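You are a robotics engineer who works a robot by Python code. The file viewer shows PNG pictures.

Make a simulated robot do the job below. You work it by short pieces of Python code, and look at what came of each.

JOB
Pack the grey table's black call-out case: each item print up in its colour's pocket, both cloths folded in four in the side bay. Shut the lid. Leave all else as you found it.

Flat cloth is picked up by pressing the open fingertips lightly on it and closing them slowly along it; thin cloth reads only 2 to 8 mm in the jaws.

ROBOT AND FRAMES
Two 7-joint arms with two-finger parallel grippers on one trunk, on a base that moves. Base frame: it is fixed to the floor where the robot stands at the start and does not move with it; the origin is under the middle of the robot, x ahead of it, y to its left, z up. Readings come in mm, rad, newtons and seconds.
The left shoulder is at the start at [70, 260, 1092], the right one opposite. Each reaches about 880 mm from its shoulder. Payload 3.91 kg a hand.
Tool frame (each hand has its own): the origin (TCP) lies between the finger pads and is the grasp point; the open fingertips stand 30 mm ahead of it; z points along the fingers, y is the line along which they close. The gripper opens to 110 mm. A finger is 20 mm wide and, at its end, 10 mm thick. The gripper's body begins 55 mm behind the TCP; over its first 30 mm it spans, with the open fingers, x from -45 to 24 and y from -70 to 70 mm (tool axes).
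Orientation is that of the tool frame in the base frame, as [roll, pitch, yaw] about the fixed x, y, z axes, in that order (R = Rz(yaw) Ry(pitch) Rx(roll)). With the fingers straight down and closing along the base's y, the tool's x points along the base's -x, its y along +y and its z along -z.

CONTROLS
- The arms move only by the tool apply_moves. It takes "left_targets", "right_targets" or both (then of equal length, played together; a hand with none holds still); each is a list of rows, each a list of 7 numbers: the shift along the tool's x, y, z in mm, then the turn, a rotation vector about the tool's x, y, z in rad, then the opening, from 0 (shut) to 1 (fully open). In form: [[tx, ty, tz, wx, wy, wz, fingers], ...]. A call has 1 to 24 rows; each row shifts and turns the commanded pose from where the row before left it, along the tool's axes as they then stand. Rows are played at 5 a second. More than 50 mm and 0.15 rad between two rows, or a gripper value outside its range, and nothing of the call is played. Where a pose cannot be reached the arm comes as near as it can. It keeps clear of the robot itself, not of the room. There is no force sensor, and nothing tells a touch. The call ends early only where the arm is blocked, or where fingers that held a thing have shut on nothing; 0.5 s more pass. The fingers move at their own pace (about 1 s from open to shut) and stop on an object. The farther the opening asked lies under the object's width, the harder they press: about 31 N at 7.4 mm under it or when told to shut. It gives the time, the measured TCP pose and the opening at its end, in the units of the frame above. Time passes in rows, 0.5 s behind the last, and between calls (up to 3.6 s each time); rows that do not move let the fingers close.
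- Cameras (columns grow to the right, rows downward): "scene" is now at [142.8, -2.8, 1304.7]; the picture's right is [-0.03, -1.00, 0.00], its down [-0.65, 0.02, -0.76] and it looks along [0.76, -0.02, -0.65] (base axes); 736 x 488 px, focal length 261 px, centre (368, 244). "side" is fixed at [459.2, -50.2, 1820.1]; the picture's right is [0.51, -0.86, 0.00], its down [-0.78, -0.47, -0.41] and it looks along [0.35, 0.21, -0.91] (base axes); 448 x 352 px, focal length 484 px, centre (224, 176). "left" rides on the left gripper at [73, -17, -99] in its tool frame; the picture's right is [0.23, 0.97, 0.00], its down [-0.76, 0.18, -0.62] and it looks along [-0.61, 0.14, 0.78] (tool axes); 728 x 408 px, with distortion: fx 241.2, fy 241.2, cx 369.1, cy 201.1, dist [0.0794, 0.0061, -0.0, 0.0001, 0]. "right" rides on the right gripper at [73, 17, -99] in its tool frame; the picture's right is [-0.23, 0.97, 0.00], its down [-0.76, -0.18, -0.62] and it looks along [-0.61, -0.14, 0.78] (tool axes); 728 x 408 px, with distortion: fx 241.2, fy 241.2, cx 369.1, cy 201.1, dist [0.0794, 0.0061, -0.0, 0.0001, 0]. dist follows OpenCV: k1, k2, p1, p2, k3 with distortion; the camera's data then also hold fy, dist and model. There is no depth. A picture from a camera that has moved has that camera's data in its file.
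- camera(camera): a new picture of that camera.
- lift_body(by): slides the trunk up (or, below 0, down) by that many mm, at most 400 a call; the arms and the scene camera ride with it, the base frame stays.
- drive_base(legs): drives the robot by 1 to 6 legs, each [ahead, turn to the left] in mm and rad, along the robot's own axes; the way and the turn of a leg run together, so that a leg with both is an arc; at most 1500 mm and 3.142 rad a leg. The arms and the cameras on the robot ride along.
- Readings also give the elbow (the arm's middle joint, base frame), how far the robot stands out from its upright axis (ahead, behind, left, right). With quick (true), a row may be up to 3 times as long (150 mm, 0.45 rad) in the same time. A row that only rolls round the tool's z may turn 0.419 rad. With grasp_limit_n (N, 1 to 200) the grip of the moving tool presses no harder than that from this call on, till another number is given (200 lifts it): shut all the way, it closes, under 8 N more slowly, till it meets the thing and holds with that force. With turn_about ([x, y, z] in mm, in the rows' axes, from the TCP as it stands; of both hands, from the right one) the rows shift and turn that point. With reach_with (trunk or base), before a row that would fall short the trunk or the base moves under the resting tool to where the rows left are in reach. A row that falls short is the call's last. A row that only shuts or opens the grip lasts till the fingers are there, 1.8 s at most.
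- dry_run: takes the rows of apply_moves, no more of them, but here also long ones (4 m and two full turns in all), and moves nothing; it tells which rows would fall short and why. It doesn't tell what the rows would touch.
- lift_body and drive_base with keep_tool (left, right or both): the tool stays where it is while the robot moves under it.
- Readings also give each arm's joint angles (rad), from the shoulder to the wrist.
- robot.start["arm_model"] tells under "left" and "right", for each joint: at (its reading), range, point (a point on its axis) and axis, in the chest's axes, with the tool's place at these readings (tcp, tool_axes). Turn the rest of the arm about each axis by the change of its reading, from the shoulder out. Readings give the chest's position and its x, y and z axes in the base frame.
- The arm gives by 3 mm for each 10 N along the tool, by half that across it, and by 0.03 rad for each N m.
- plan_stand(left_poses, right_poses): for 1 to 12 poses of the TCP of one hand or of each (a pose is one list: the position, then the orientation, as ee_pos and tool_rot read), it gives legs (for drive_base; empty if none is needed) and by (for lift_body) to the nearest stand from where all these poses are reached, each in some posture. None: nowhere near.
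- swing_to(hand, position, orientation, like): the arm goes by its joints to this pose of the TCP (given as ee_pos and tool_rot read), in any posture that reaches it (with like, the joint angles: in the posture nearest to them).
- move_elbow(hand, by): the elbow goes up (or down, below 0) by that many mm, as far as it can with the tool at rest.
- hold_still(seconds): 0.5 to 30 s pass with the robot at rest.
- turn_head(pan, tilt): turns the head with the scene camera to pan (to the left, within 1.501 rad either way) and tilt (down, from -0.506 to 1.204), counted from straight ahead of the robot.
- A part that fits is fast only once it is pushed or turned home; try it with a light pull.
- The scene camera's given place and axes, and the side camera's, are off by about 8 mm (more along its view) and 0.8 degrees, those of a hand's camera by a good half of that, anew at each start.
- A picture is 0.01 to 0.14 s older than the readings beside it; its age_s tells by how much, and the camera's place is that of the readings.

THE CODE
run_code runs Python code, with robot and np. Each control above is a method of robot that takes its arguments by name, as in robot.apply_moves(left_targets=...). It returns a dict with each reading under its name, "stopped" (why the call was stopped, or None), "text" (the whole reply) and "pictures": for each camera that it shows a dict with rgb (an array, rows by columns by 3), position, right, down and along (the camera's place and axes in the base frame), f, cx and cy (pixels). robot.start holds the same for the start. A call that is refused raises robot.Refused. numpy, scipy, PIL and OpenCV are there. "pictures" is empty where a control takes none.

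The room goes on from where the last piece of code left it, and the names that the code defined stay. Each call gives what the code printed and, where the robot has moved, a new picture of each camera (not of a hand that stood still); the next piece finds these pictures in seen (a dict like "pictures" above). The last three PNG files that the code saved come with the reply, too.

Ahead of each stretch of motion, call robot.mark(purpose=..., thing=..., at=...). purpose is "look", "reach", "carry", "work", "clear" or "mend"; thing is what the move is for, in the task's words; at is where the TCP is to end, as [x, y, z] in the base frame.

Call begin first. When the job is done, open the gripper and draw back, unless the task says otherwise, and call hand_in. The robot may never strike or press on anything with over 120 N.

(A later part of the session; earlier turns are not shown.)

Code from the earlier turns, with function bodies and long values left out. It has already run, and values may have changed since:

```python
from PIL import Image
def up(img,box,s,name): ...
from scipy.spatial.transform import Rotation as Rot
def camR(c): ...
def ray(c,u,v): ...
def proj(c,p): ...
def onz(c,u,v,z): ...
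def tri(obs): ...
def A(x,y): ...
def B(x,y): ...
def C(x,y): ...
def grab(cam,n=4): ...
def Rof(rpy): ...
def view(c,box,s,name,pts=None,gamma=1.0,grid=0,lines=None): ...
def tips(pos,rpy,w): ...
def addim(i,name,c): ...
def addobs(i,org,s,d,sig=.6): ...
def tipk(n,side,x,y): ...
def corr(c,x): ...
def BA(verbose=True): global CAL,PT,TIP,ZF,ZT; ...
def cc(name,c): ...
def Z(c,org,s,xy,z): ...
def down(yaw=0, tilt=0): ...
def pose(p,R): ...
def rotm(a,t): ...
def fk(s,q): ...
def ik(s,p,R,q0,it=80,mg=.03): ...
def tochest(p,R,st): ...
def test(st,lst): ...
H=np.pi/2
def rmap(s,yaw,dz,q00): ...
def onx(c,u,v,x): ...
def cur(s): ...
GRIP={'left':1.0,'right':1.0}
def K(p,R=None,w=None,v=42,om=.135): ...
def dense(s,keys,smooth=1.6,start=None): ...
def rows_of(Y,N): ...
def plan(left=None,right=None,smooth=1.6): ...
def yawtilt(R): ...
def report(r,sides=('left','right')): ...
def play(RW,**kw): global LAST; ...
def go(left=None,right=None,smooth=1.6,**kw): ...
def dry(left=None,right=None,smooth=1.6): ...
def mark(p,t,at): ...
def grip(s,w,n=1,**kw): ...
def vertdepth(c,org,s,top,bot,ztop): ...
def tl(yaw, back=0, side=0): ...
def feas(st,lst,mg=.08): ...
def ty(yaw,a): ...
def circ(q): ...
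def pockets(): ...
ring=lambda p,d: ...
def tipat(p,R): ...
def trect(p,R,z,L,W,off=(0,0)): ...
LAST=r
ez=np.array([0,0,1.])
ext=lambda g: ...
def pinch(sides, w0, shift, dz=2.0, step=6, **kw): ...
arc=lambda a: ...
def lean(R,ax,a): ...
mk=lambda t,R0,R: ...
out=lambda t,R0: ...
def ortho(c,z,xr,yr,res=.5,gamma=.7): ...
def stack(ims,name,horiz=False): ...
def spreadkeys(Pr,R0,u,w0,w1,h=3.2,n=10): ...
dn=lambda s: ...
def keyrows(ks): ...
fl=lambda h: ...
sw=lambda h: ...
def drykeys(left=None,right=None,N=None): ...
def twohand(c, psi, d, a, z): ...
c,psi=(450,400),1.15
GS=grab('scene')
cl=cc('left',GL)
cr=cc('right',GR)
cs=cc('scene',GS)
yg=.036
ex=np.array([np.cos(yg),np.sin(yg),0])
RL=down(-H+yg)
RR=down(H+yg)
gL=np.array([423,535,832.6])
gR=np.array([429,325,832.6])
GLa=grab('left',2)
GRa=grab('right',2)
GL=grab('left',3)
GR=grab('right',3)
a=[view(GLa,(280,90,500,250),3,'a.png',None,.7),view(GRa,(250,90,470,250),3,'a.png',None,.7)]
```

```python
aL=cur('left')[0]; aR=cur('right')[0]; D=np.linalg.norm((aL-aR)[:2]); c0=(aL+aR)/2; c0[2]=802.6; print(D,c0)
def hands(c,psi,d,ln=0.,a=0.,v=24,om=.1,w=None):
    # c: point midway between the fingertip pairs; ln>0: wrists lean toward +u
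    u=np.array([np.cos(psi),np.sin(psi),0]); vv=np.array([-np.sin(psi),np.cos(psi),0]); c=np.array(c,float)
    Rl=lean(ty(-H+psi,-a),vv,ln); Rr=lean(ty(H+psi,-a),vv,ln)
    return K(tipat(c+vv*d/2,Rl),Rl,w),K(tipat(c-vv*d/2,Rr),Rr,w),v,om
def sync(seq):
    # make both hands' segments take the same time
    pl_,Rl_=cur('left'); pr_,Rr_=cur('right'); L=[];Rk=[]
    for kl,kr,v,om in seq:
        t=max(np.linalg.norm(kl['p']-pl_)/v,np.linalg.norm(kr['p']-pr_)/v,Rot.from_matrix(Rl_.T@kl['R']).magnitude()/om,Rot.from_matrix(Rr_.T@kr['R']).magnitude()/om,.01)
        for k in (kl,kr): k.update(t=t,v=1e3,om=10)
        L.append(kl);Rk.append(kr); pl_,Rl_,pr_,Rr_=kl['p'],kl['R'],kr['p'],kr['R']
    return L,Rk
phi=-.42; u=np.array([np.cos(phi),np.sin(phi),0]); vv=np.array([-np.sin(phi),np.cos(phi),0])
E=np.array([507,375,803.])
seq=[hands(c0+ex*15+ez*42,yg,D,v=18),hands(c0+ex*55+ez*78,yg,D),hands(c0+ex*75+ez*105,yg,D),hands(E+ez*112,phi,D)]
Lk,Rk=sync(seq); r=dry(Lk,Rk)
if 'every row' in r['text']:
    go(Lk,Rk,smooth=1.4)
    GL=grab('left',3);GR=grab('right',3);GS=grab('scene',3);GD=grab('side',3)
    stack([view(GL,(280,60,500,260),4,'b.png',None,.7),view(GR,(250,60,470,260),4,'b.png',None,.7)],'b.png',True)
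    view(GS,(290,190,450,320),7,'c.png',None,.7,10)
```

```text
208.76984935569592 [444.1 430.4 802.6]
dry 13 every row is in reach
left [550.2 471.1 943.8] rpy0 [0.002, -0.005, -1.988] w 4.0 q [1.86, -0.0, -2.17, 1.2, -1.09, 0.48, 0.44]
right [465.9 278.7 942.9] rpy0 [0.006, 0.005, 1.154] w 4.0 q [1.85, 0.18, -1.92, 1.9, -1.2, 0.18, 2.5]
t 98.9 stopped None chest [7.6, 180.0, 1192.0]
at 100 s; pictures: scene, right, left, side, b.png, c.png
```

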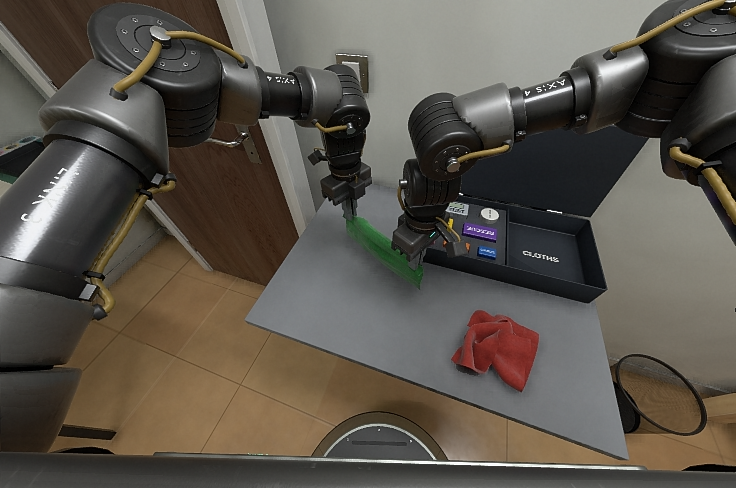

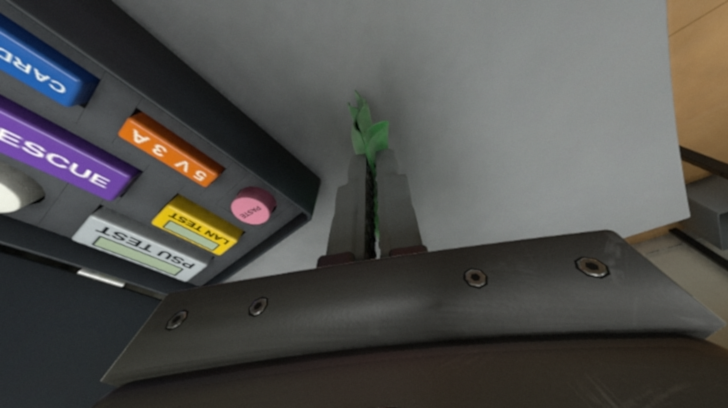

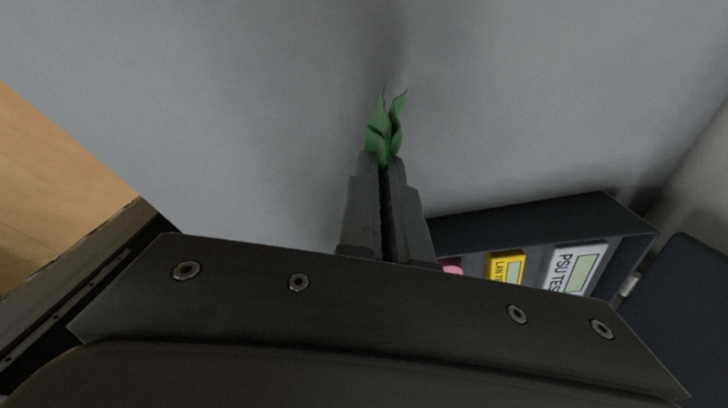

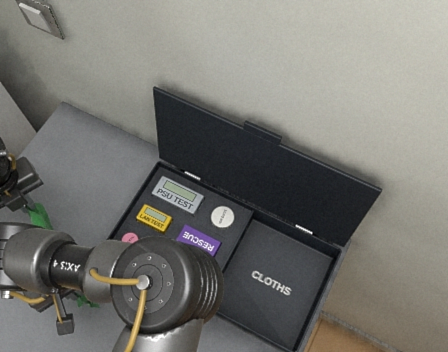

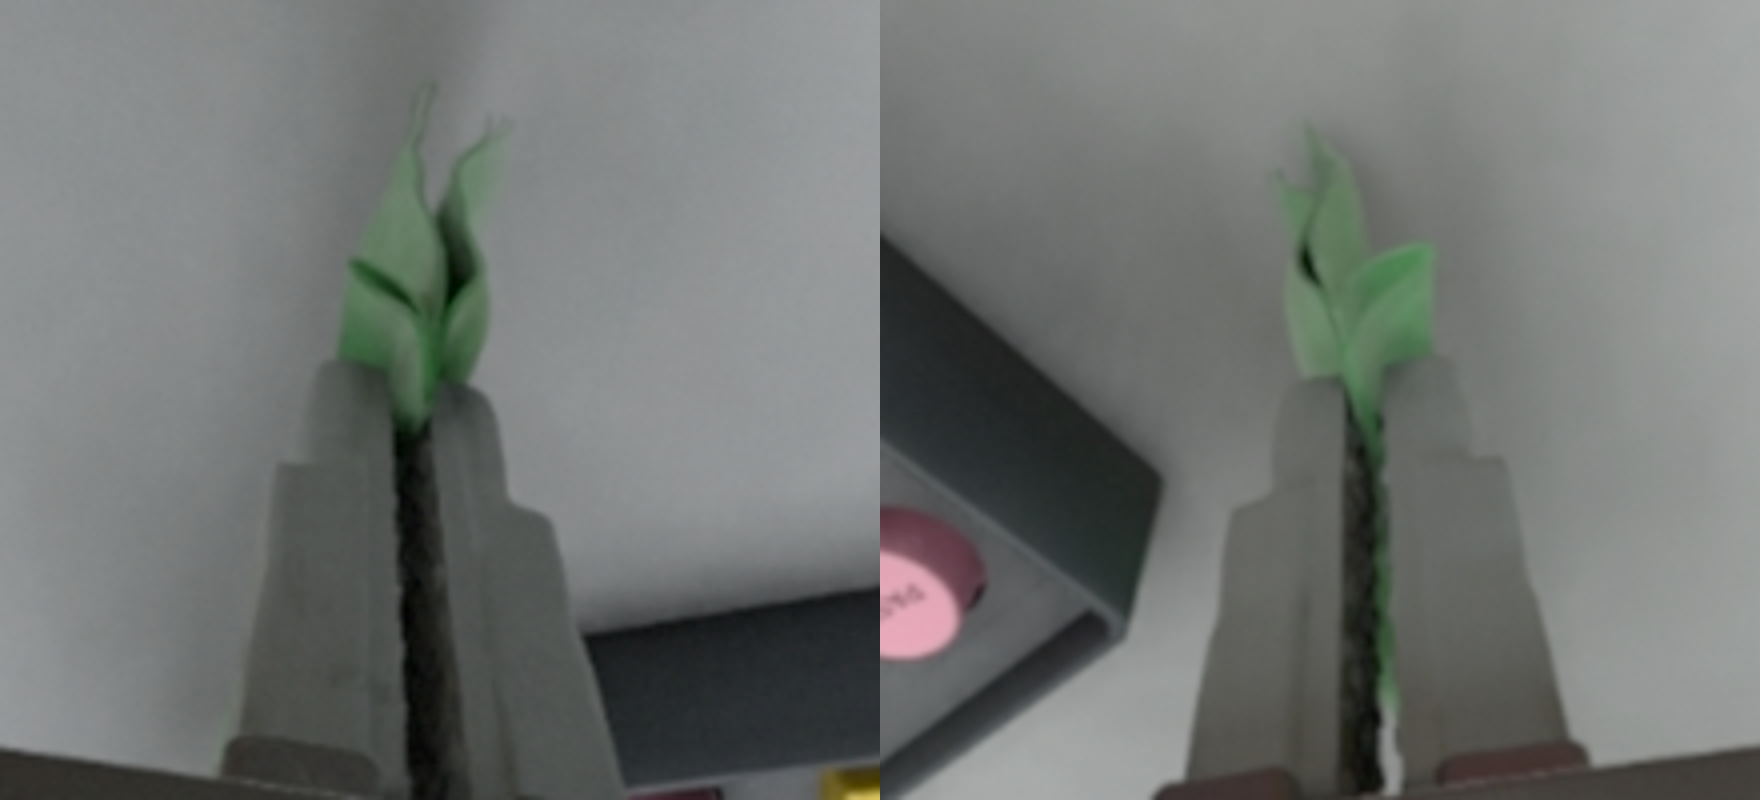

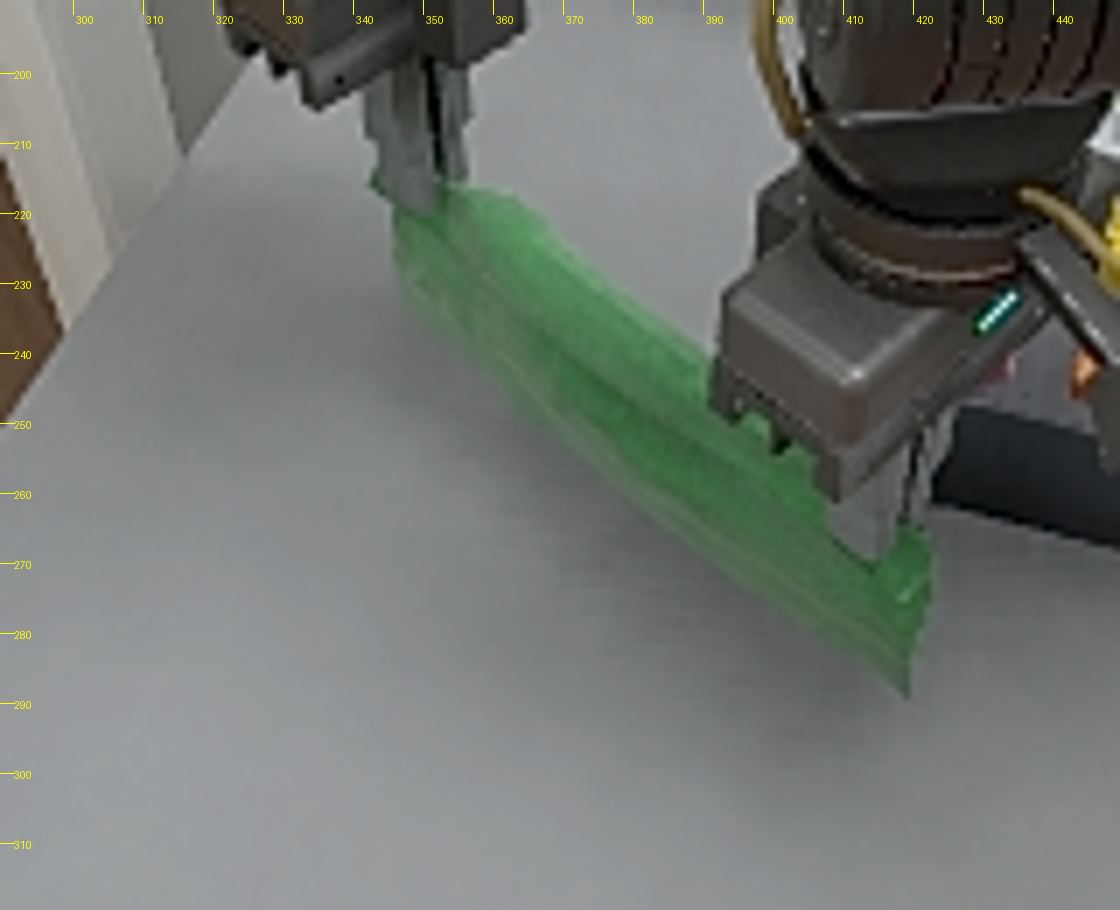

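```python
GL=grab('left',8);GR=grab('right',8);GD=grab('side',8);GS=grab('scene',8)
for s,G in (('left',GL),('right',GR)):
    c=cc(s,G); p,R=cur(s); print(s,[(d,proj(c,p+R@[24,0,30+d]).round().tolist()) for d in (26,40,54,66,80,90)])
def enh(c,box,s):
    x0,y0,x1,y1=box; a=c['rgb'][y0:y1,x0:x1].astype(float); a=np.clip((a-a.min())/(a.max()-a.min())*255,0,255).astype(np.uint8)
    return Image.fromarray(a).resize(((x1-x0)*s,(y1-y0)*s),Image.BICUBIC)
stack([enh(GL,(350,70,430,170),10),enh(GR,(330,75,410,175),10)],'a.png',True)
enh(GD,(0,170,110,352),6).save('b.png')
```

```text
left [(26, [388.0, 109.0]), (40, [387.0, 102.0]), (54, [386.0, 95.0]), (66, [385.0, 90.0]), (80, [385.0, 85.0]), (90, [384.0, 82.0])]
right [(26, [365.0, 109.0]), (40, [365.0, 102.0]), (54, [365.0, 95.0]), (66, [365.0, 90.0]), (80, [366.0, 85.0]), (90, [366.0, 82.0])]
at 100 s; pictures: a.png, b.png
```

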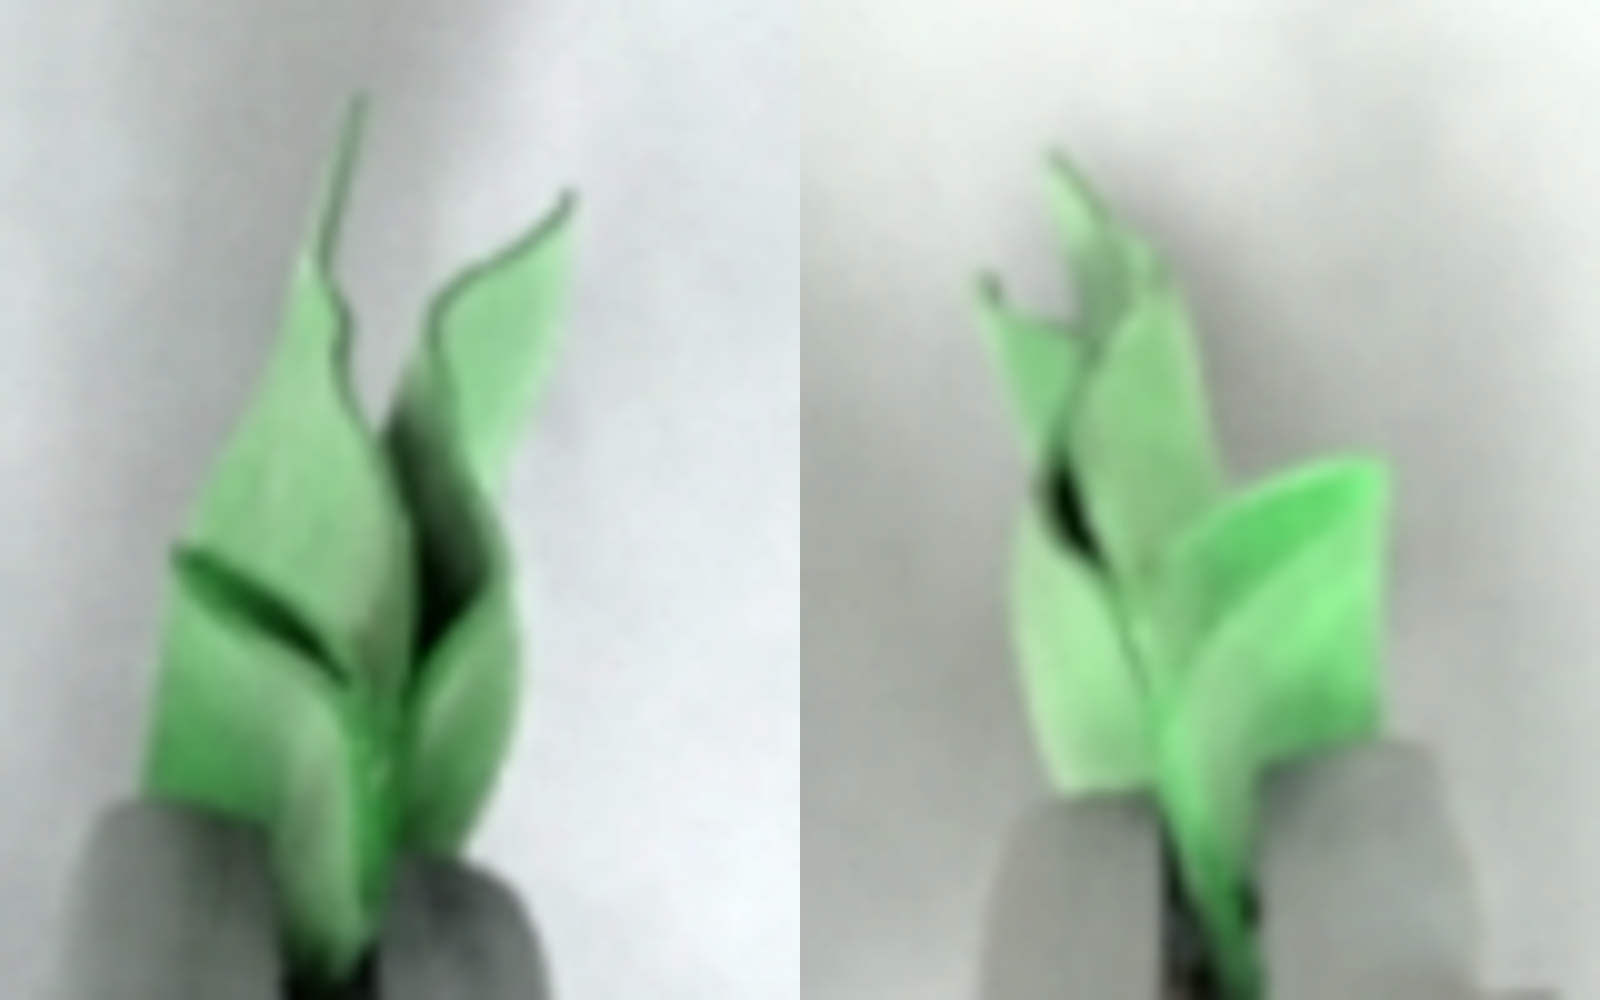

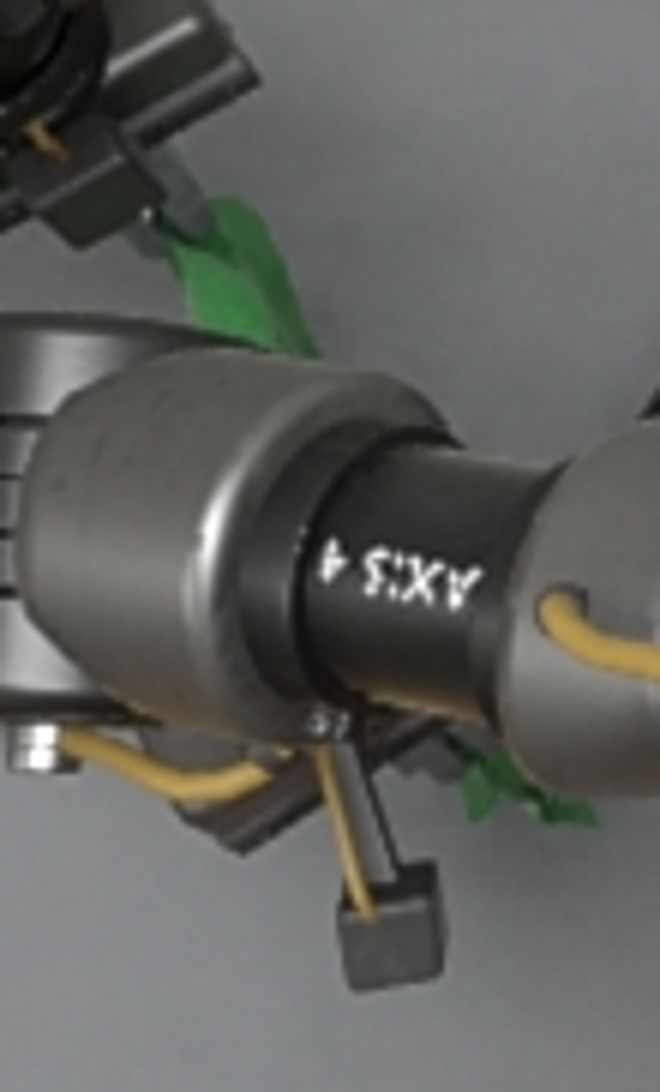

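```python
P_=lambda s,h:E-u*s+ez*(h-.4)
seq=[hands(P_(2,96),phi,D,v=18),hands(P_(22,76),phi,D,v=18),hands(P_(56,54),phi,D,v=20),hands(P_(82,30),phi,D,v=20),hands(P_(93,14),phi,D,v=14),hands(P_(87,2),phi,D,v=7),hands(P_(86,-1.2),phi,D,v=5)]
Lk,Rk=sync(seq); r=dry(Lk,Rk)
if 'every row' in r['text']:
    mark("mend","green cloth: lay it down again",Rk[-1]['p'])
    go(Lk,Rk,smooth=1.0)
    GL=grab('left',3);GR=grab('right',3);GS=grab('scene',3)
    stack([view(GL,(320,90,540,260),4,'b.png',None,.7),view(GR,(210,90,430,260),4,'b.png',None,.7)],'b.png',True)
    view(GS,(290,220,450,350),7,'c.png',None,.7,10)
```

```text
dry 12 every row is in reach
left [470.9 505.7 832.7] rpy0 [-0.002, 0.003, -1.997] w 4.0 q [1.72, 0.19, -2.2, 1.53, -0.97, 0.16, 0.55]
right [386.4 315.3 832.5] rpy0 [-0.002, 0.0, 1.147] w 4.0 q [1.63, -0.04, -2.0, 1.87, -1.14, -0.06, 2.68]
t 103.1 stopped None chest [7.1, 179.7, 1187.2]
at 103 s; pictures: scene, right, left, side, b.png, c.png
```

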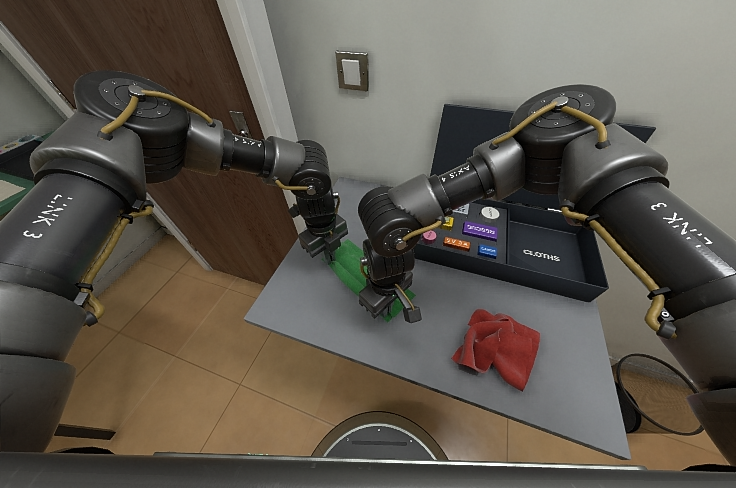

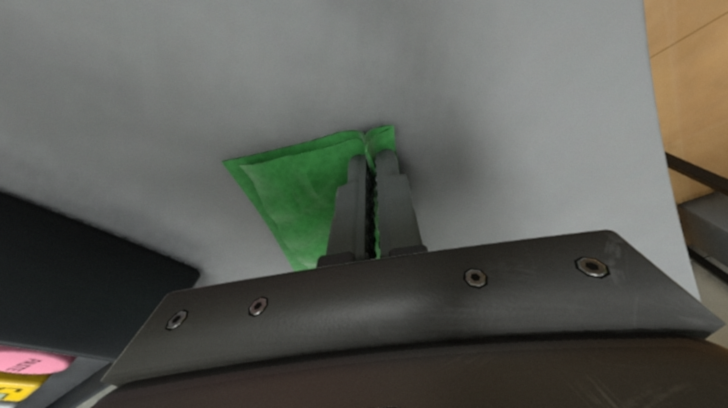

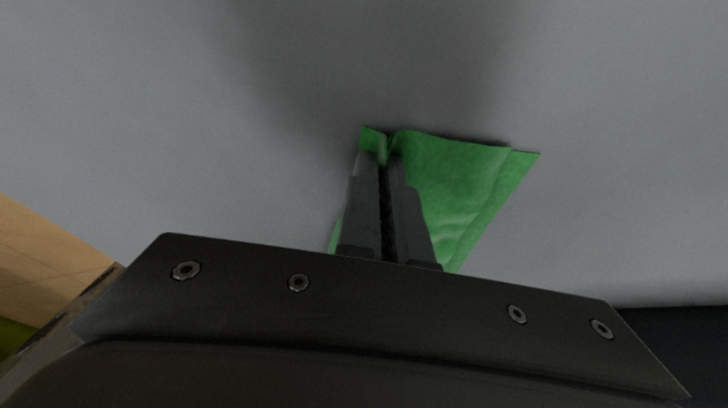

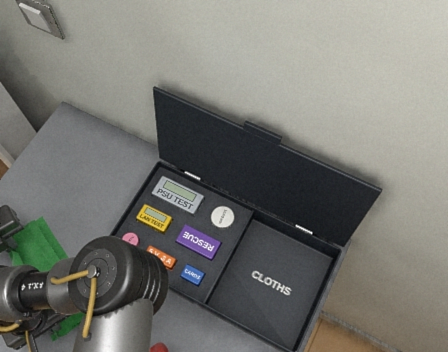

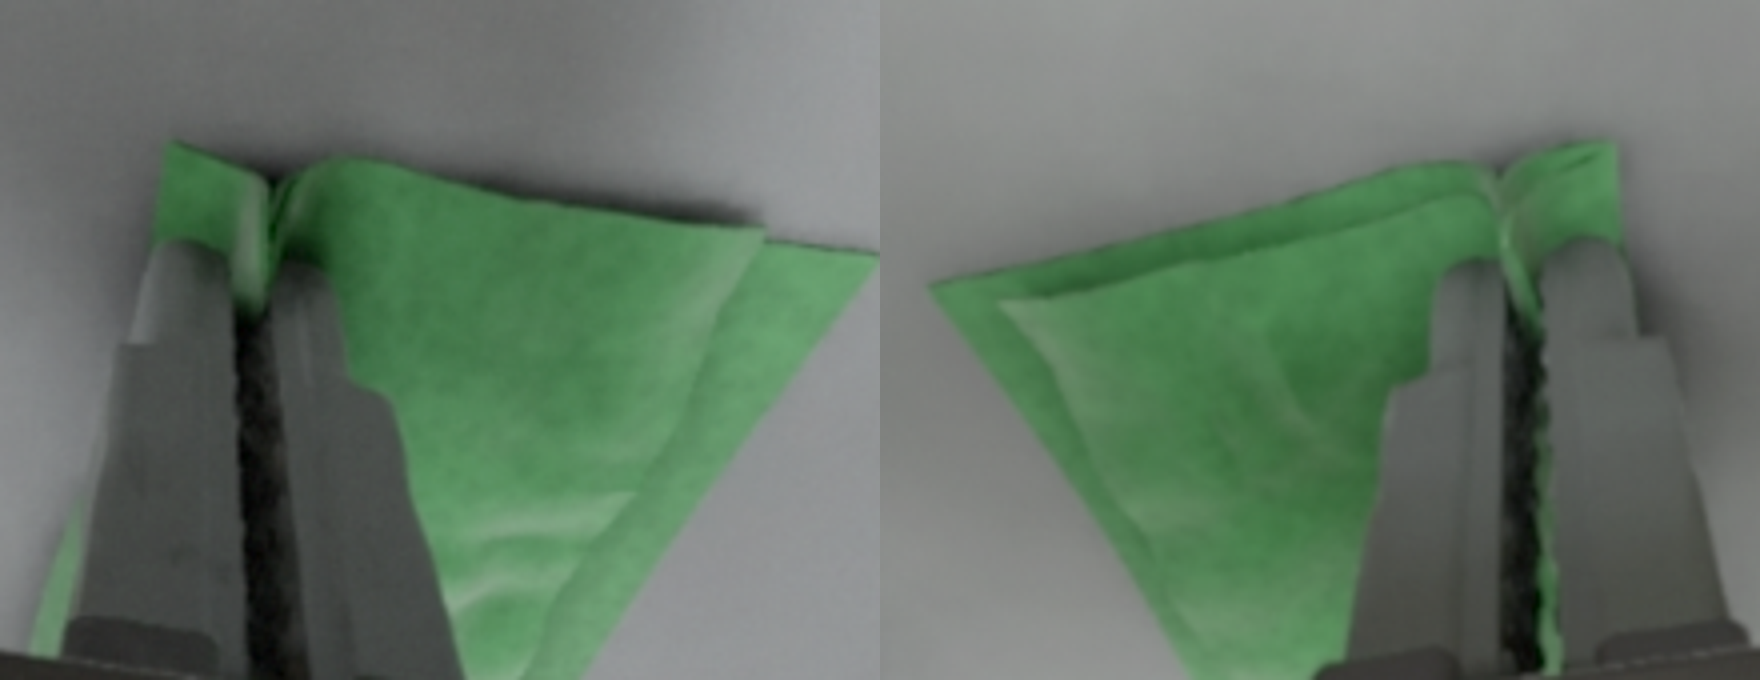

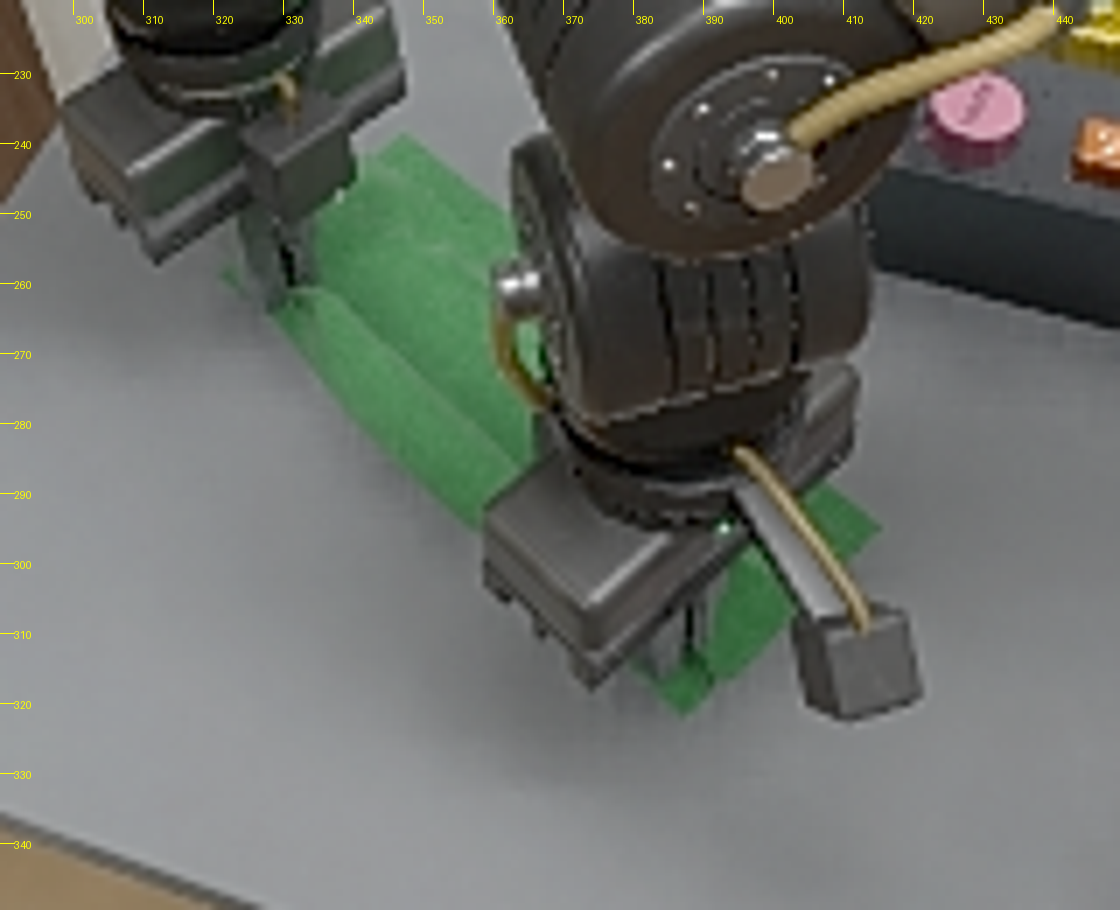

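```python
def unpinch(sides,w1,shift,dz=.7,step=6):
    ws=list(np.arange(10,w1+.1,step)); RW={}
    for s in sides:
        rows=[]; prev=4
        for i,w in enumerate(ws):
            rows.append([0,float(shift.get(s,0)*(w-prev)),dz if i==0 else 0,0,0,0,float(w/110)]); prev=w
        RW[s]=rows
    return play(RW)
unpinch(['left','right'],46,{'left':-.5,'right':.5})
GLa=grab('left',2);GRa=grab('right',2)
mark("clear","green cloth",cur('right')[0]+ez*60)
go([K(cur('left')[0]+ez*60,v=22)],[K(cur('right')[0]+ez*60,v=22)],smooth=1.2)
GL=grab('left');GR=grab('right');GS=grab('scene')
stack([view(GLa,(290,90,560,260),3,'b.png',None,.7),view(GRa,(190,90,460,260),3,'b.png',None,.7)],'b.png',True)
cl=cc('left',GL); cr=cc('right',GR); cs=cc('scene',GS)
stack([ortho(c,810,(310,580),(230,570),.6) for c in (cl,cr,cs)],'a.png',True)
```

```text
left [453.  513.4 832.3] rpy0 [0.004, 0.002, -1.999] w 46.1 q [1.72, 0.24, -2.2, 1.61, -0.97, 0.12, 0.56]
right [368.  323.3 832.2] rpy0 [-0.006, -0.005, 1.147] w 45.5 q [1.62, -0.08, -1.98, 1.88, -1.16, -0.08, 2.73]
t 105.0 stopped None chest [6.9, 179.4, 1187.2]
left [452.6 514.1 890.9] rpy0 [-0.002, 0.0, -1.999] w 46.1 q [1.83, 0.26, -2.14, 1.68, -1.04, 0.2, 0.59]
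right [367.3 324.  890.8] rpy0 [-0.002, -0.007, 1.147] w 45.7 q [1.73, -0.05, -1.88, 1.96, -1.21, 0.02, 2.79]
t 106.2 stopped None chest [7.3, 179.9, 1187.2]
at 106 s; pictures: scene, right, left, side, b.png, a.png
```

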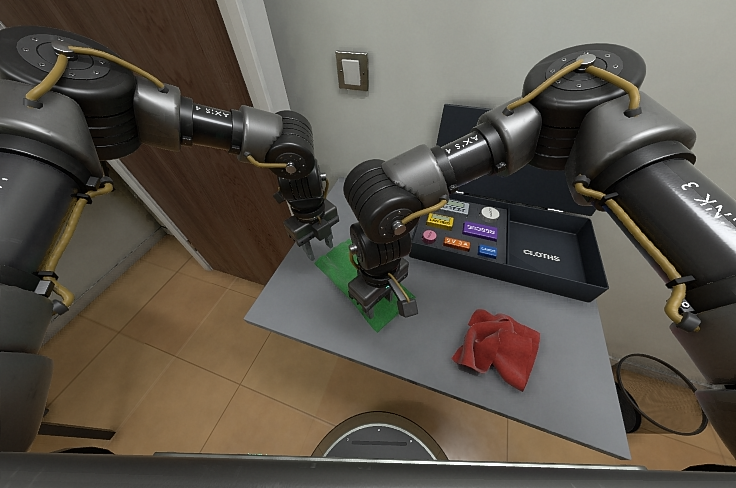

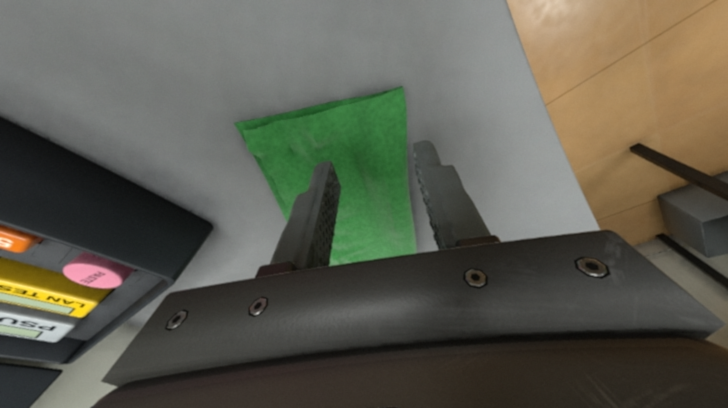

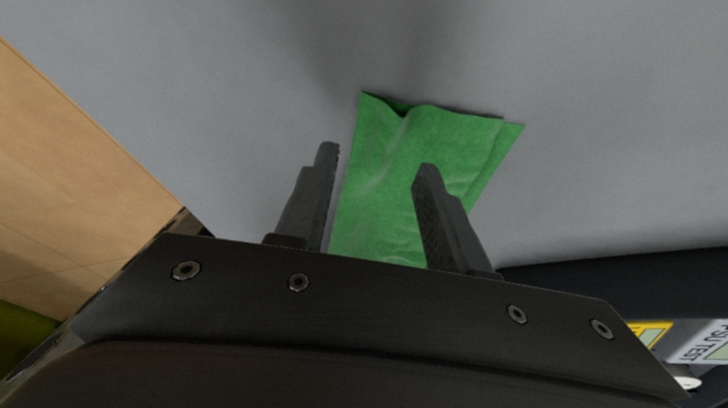

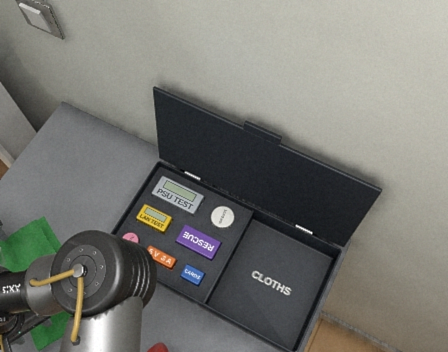

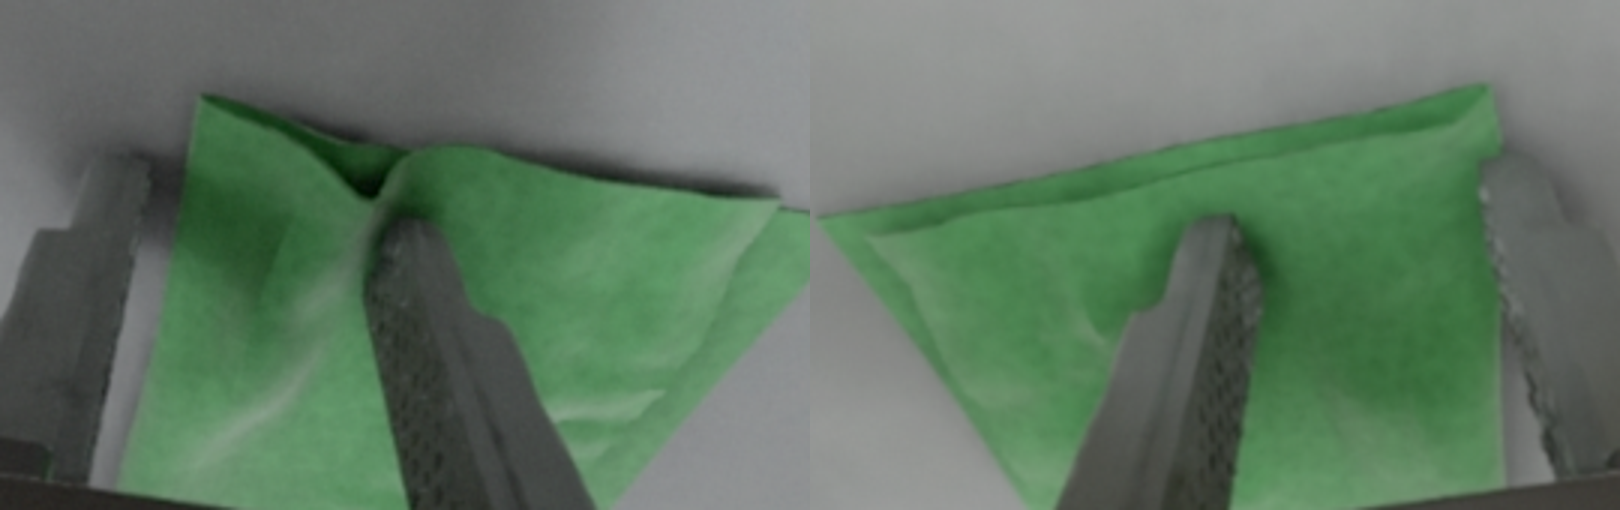

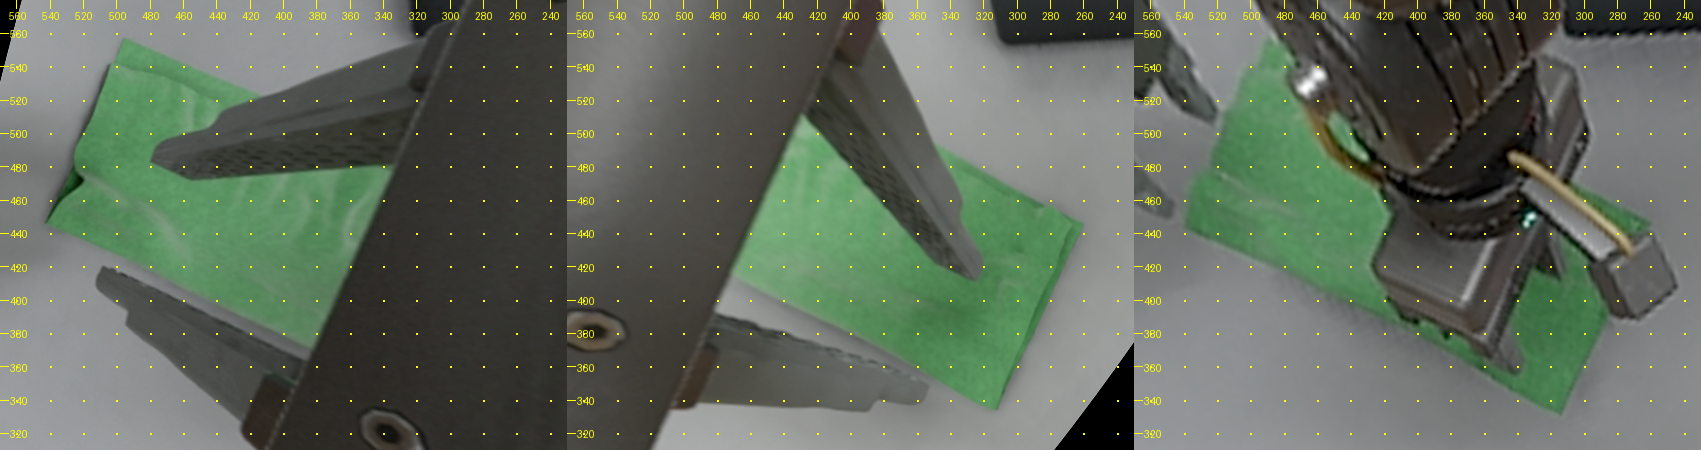

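```python
C2=np.array([445.0,403.7,801.7]); ps2=1.124
c1=(cur('left')[0]+cur('right')[0])/2-ez*30
seq=[hands(c1*.75+C2*.25+ez*20,-.03,190,a=.04,v=36,om=.13,w=50),hands(c1*.5+C2*.5+ez*34,.36,165,a=.08,v=36,om=.13),hands(c1*.25+C2*.75+ez*42,.75,130,a=.12,v=36,om=.13),hands(C2+ez*45,ps2,88,a=.13,v=36,om=.13),hands(C2+ez*28,ps2,78,a=.13,v=14)]
Lk,Rk=sync(seq+[hands(C2,ps2,78,a=.13),hands(C2+ez*200,.79,78,a=.13)]); r=dry(Lk,Rk)
if 'every row' in r['text']:
    Lk,Rk=sync(seq)
    mark("reach","green cloth's middle line",Rk[-1]['p']-ez*28)
    go(Lk,Rk,smooth=1.3)
    GL=grab('left');GR=grab('right');GS=grab('scene')
    cl=cc('left',GL); cr=cc('right',GR); cs=cc('scene',GS)
    stack([ortho(c,810,(310,580),(230,570),.6) for c in (cl,cr,cs)],'a.png',True)
```

```text
dry 24 every row is in reach
left [406.4 422.  859.4] rpy0 [0.002, -0.129, -0.444] w 50.0 q [1.67, 0.23, -1.97, 1.95, -1.1, -0.14, 2.43]
right [483.1 385.3 858.3] rpy0 [0.006, -0.126, 2.695] w 48.8 q [1.75, -0.1, -2.18, 1.4, -0.89, 0.37, 0.81]
t 109.7 stopped None chest [7.4, 180.1, 1187.7]
at 110 s; pictures: scene, right, left, side, a.png
```

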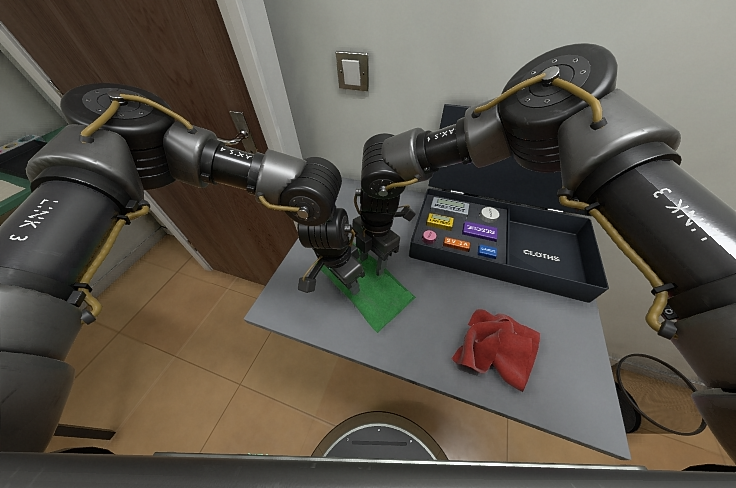

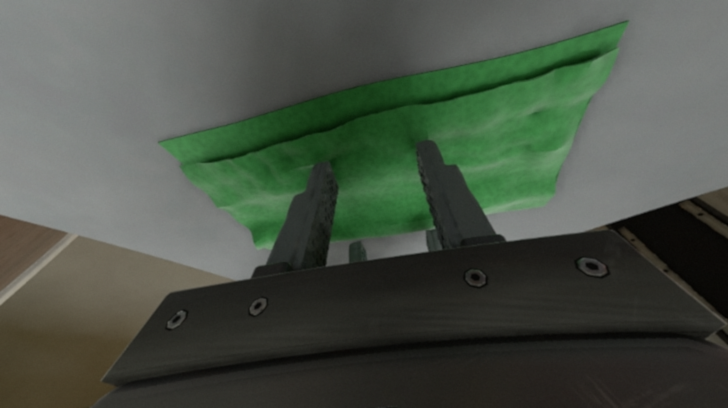

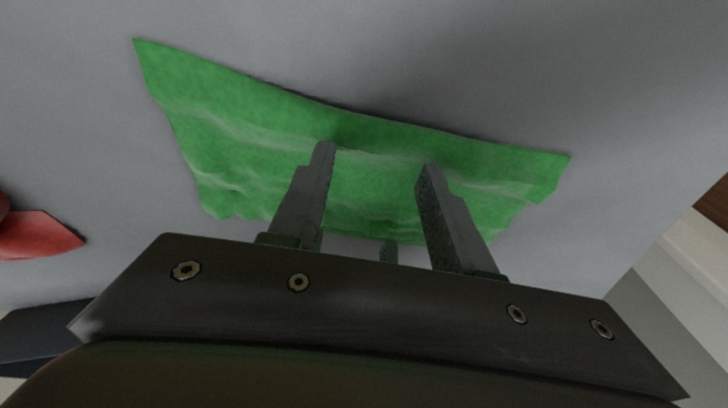

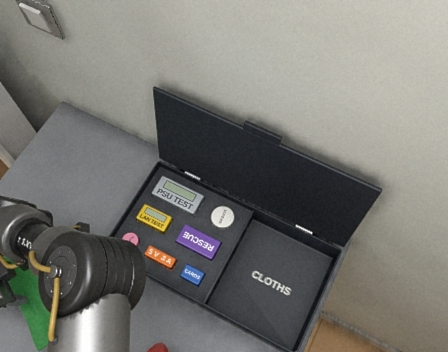

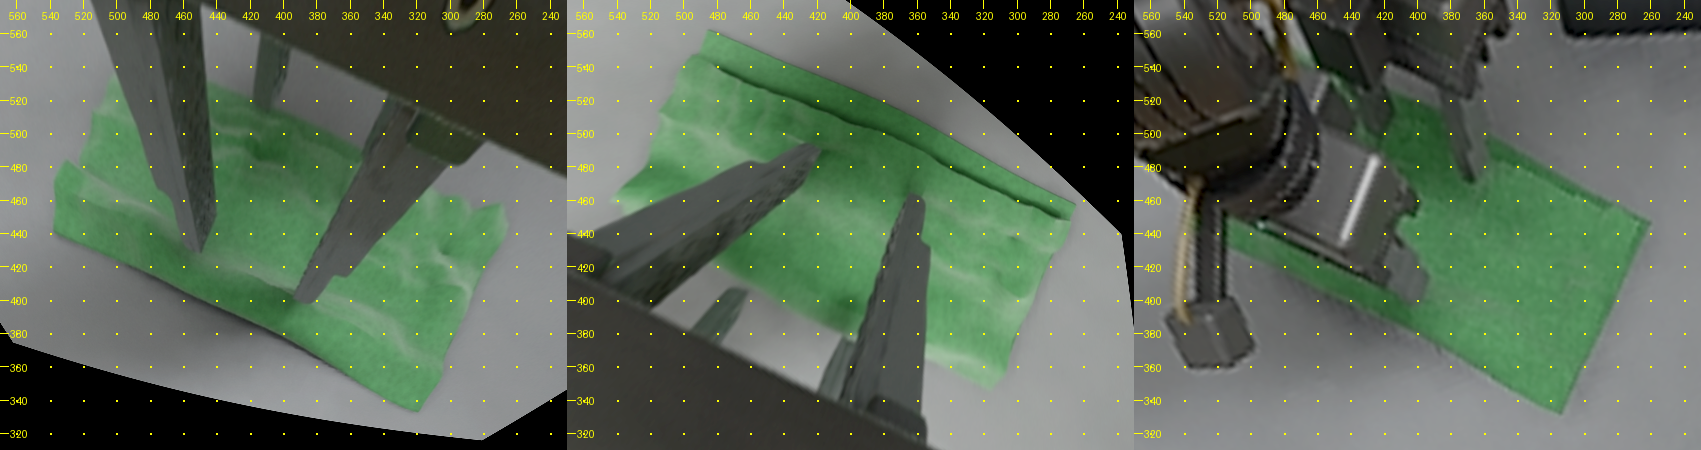

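```python
C2=np.array([445.5,403.2,803.6])
Lk,Rk=sync([hands(C2+ez*9,ps2,78,a=.13,v=14),hands(C2,ps2,78,a=.13,v=6)])
mark("work","green cloth: second fold",Rk[-1]['p'])
go(Lk,Rk,smooth=1.0)
r=pinch(['left','right'],50,{},dz=2.0)
GL=grab('left',3);GR=grab('right',3)
stack([view(GL,(200,60,560,260),4,'b.png',None,.7),view(GR,(190,60,550,260),4,'b.png',None,.7)],'b.png')
```

```text
left [407.3 422.  833.4] rpy0 [0.002, -0.131, -0.444] w 49.9 q [1.62, 0.23, -1.99, 1.91, -1.08, -0.19, 2.39]
right [484.4 384.6 834. ] rpy0 [-0.002, -0.131, 2.695] w 48.8 q [1.7, -0.11, -2.19, 1.37, -0.87, 0.34, 0.79]
t 111.0 stopped None chest [7.4, 179.8, 1187.7]
left [407.4 421.1 833. ] rpy0 [-0.0, -0.138, -0.445] w 2.5 q [1.61, 0.23, -1.99, 1.91, -1.07, -0.19, 2.39]
right [484.3 384.9 833.5] rpy0 [-0.002, -0.131, 2.695] w 9.5 q [1.7, -0.11, -2.19, 1.36, -0.87, 0.34, 0.78]
t 114.1 stopped None chest [6.8, 179.6, 1187.7]
at 114 s; pictures: scene, right, left, side, b.png
```

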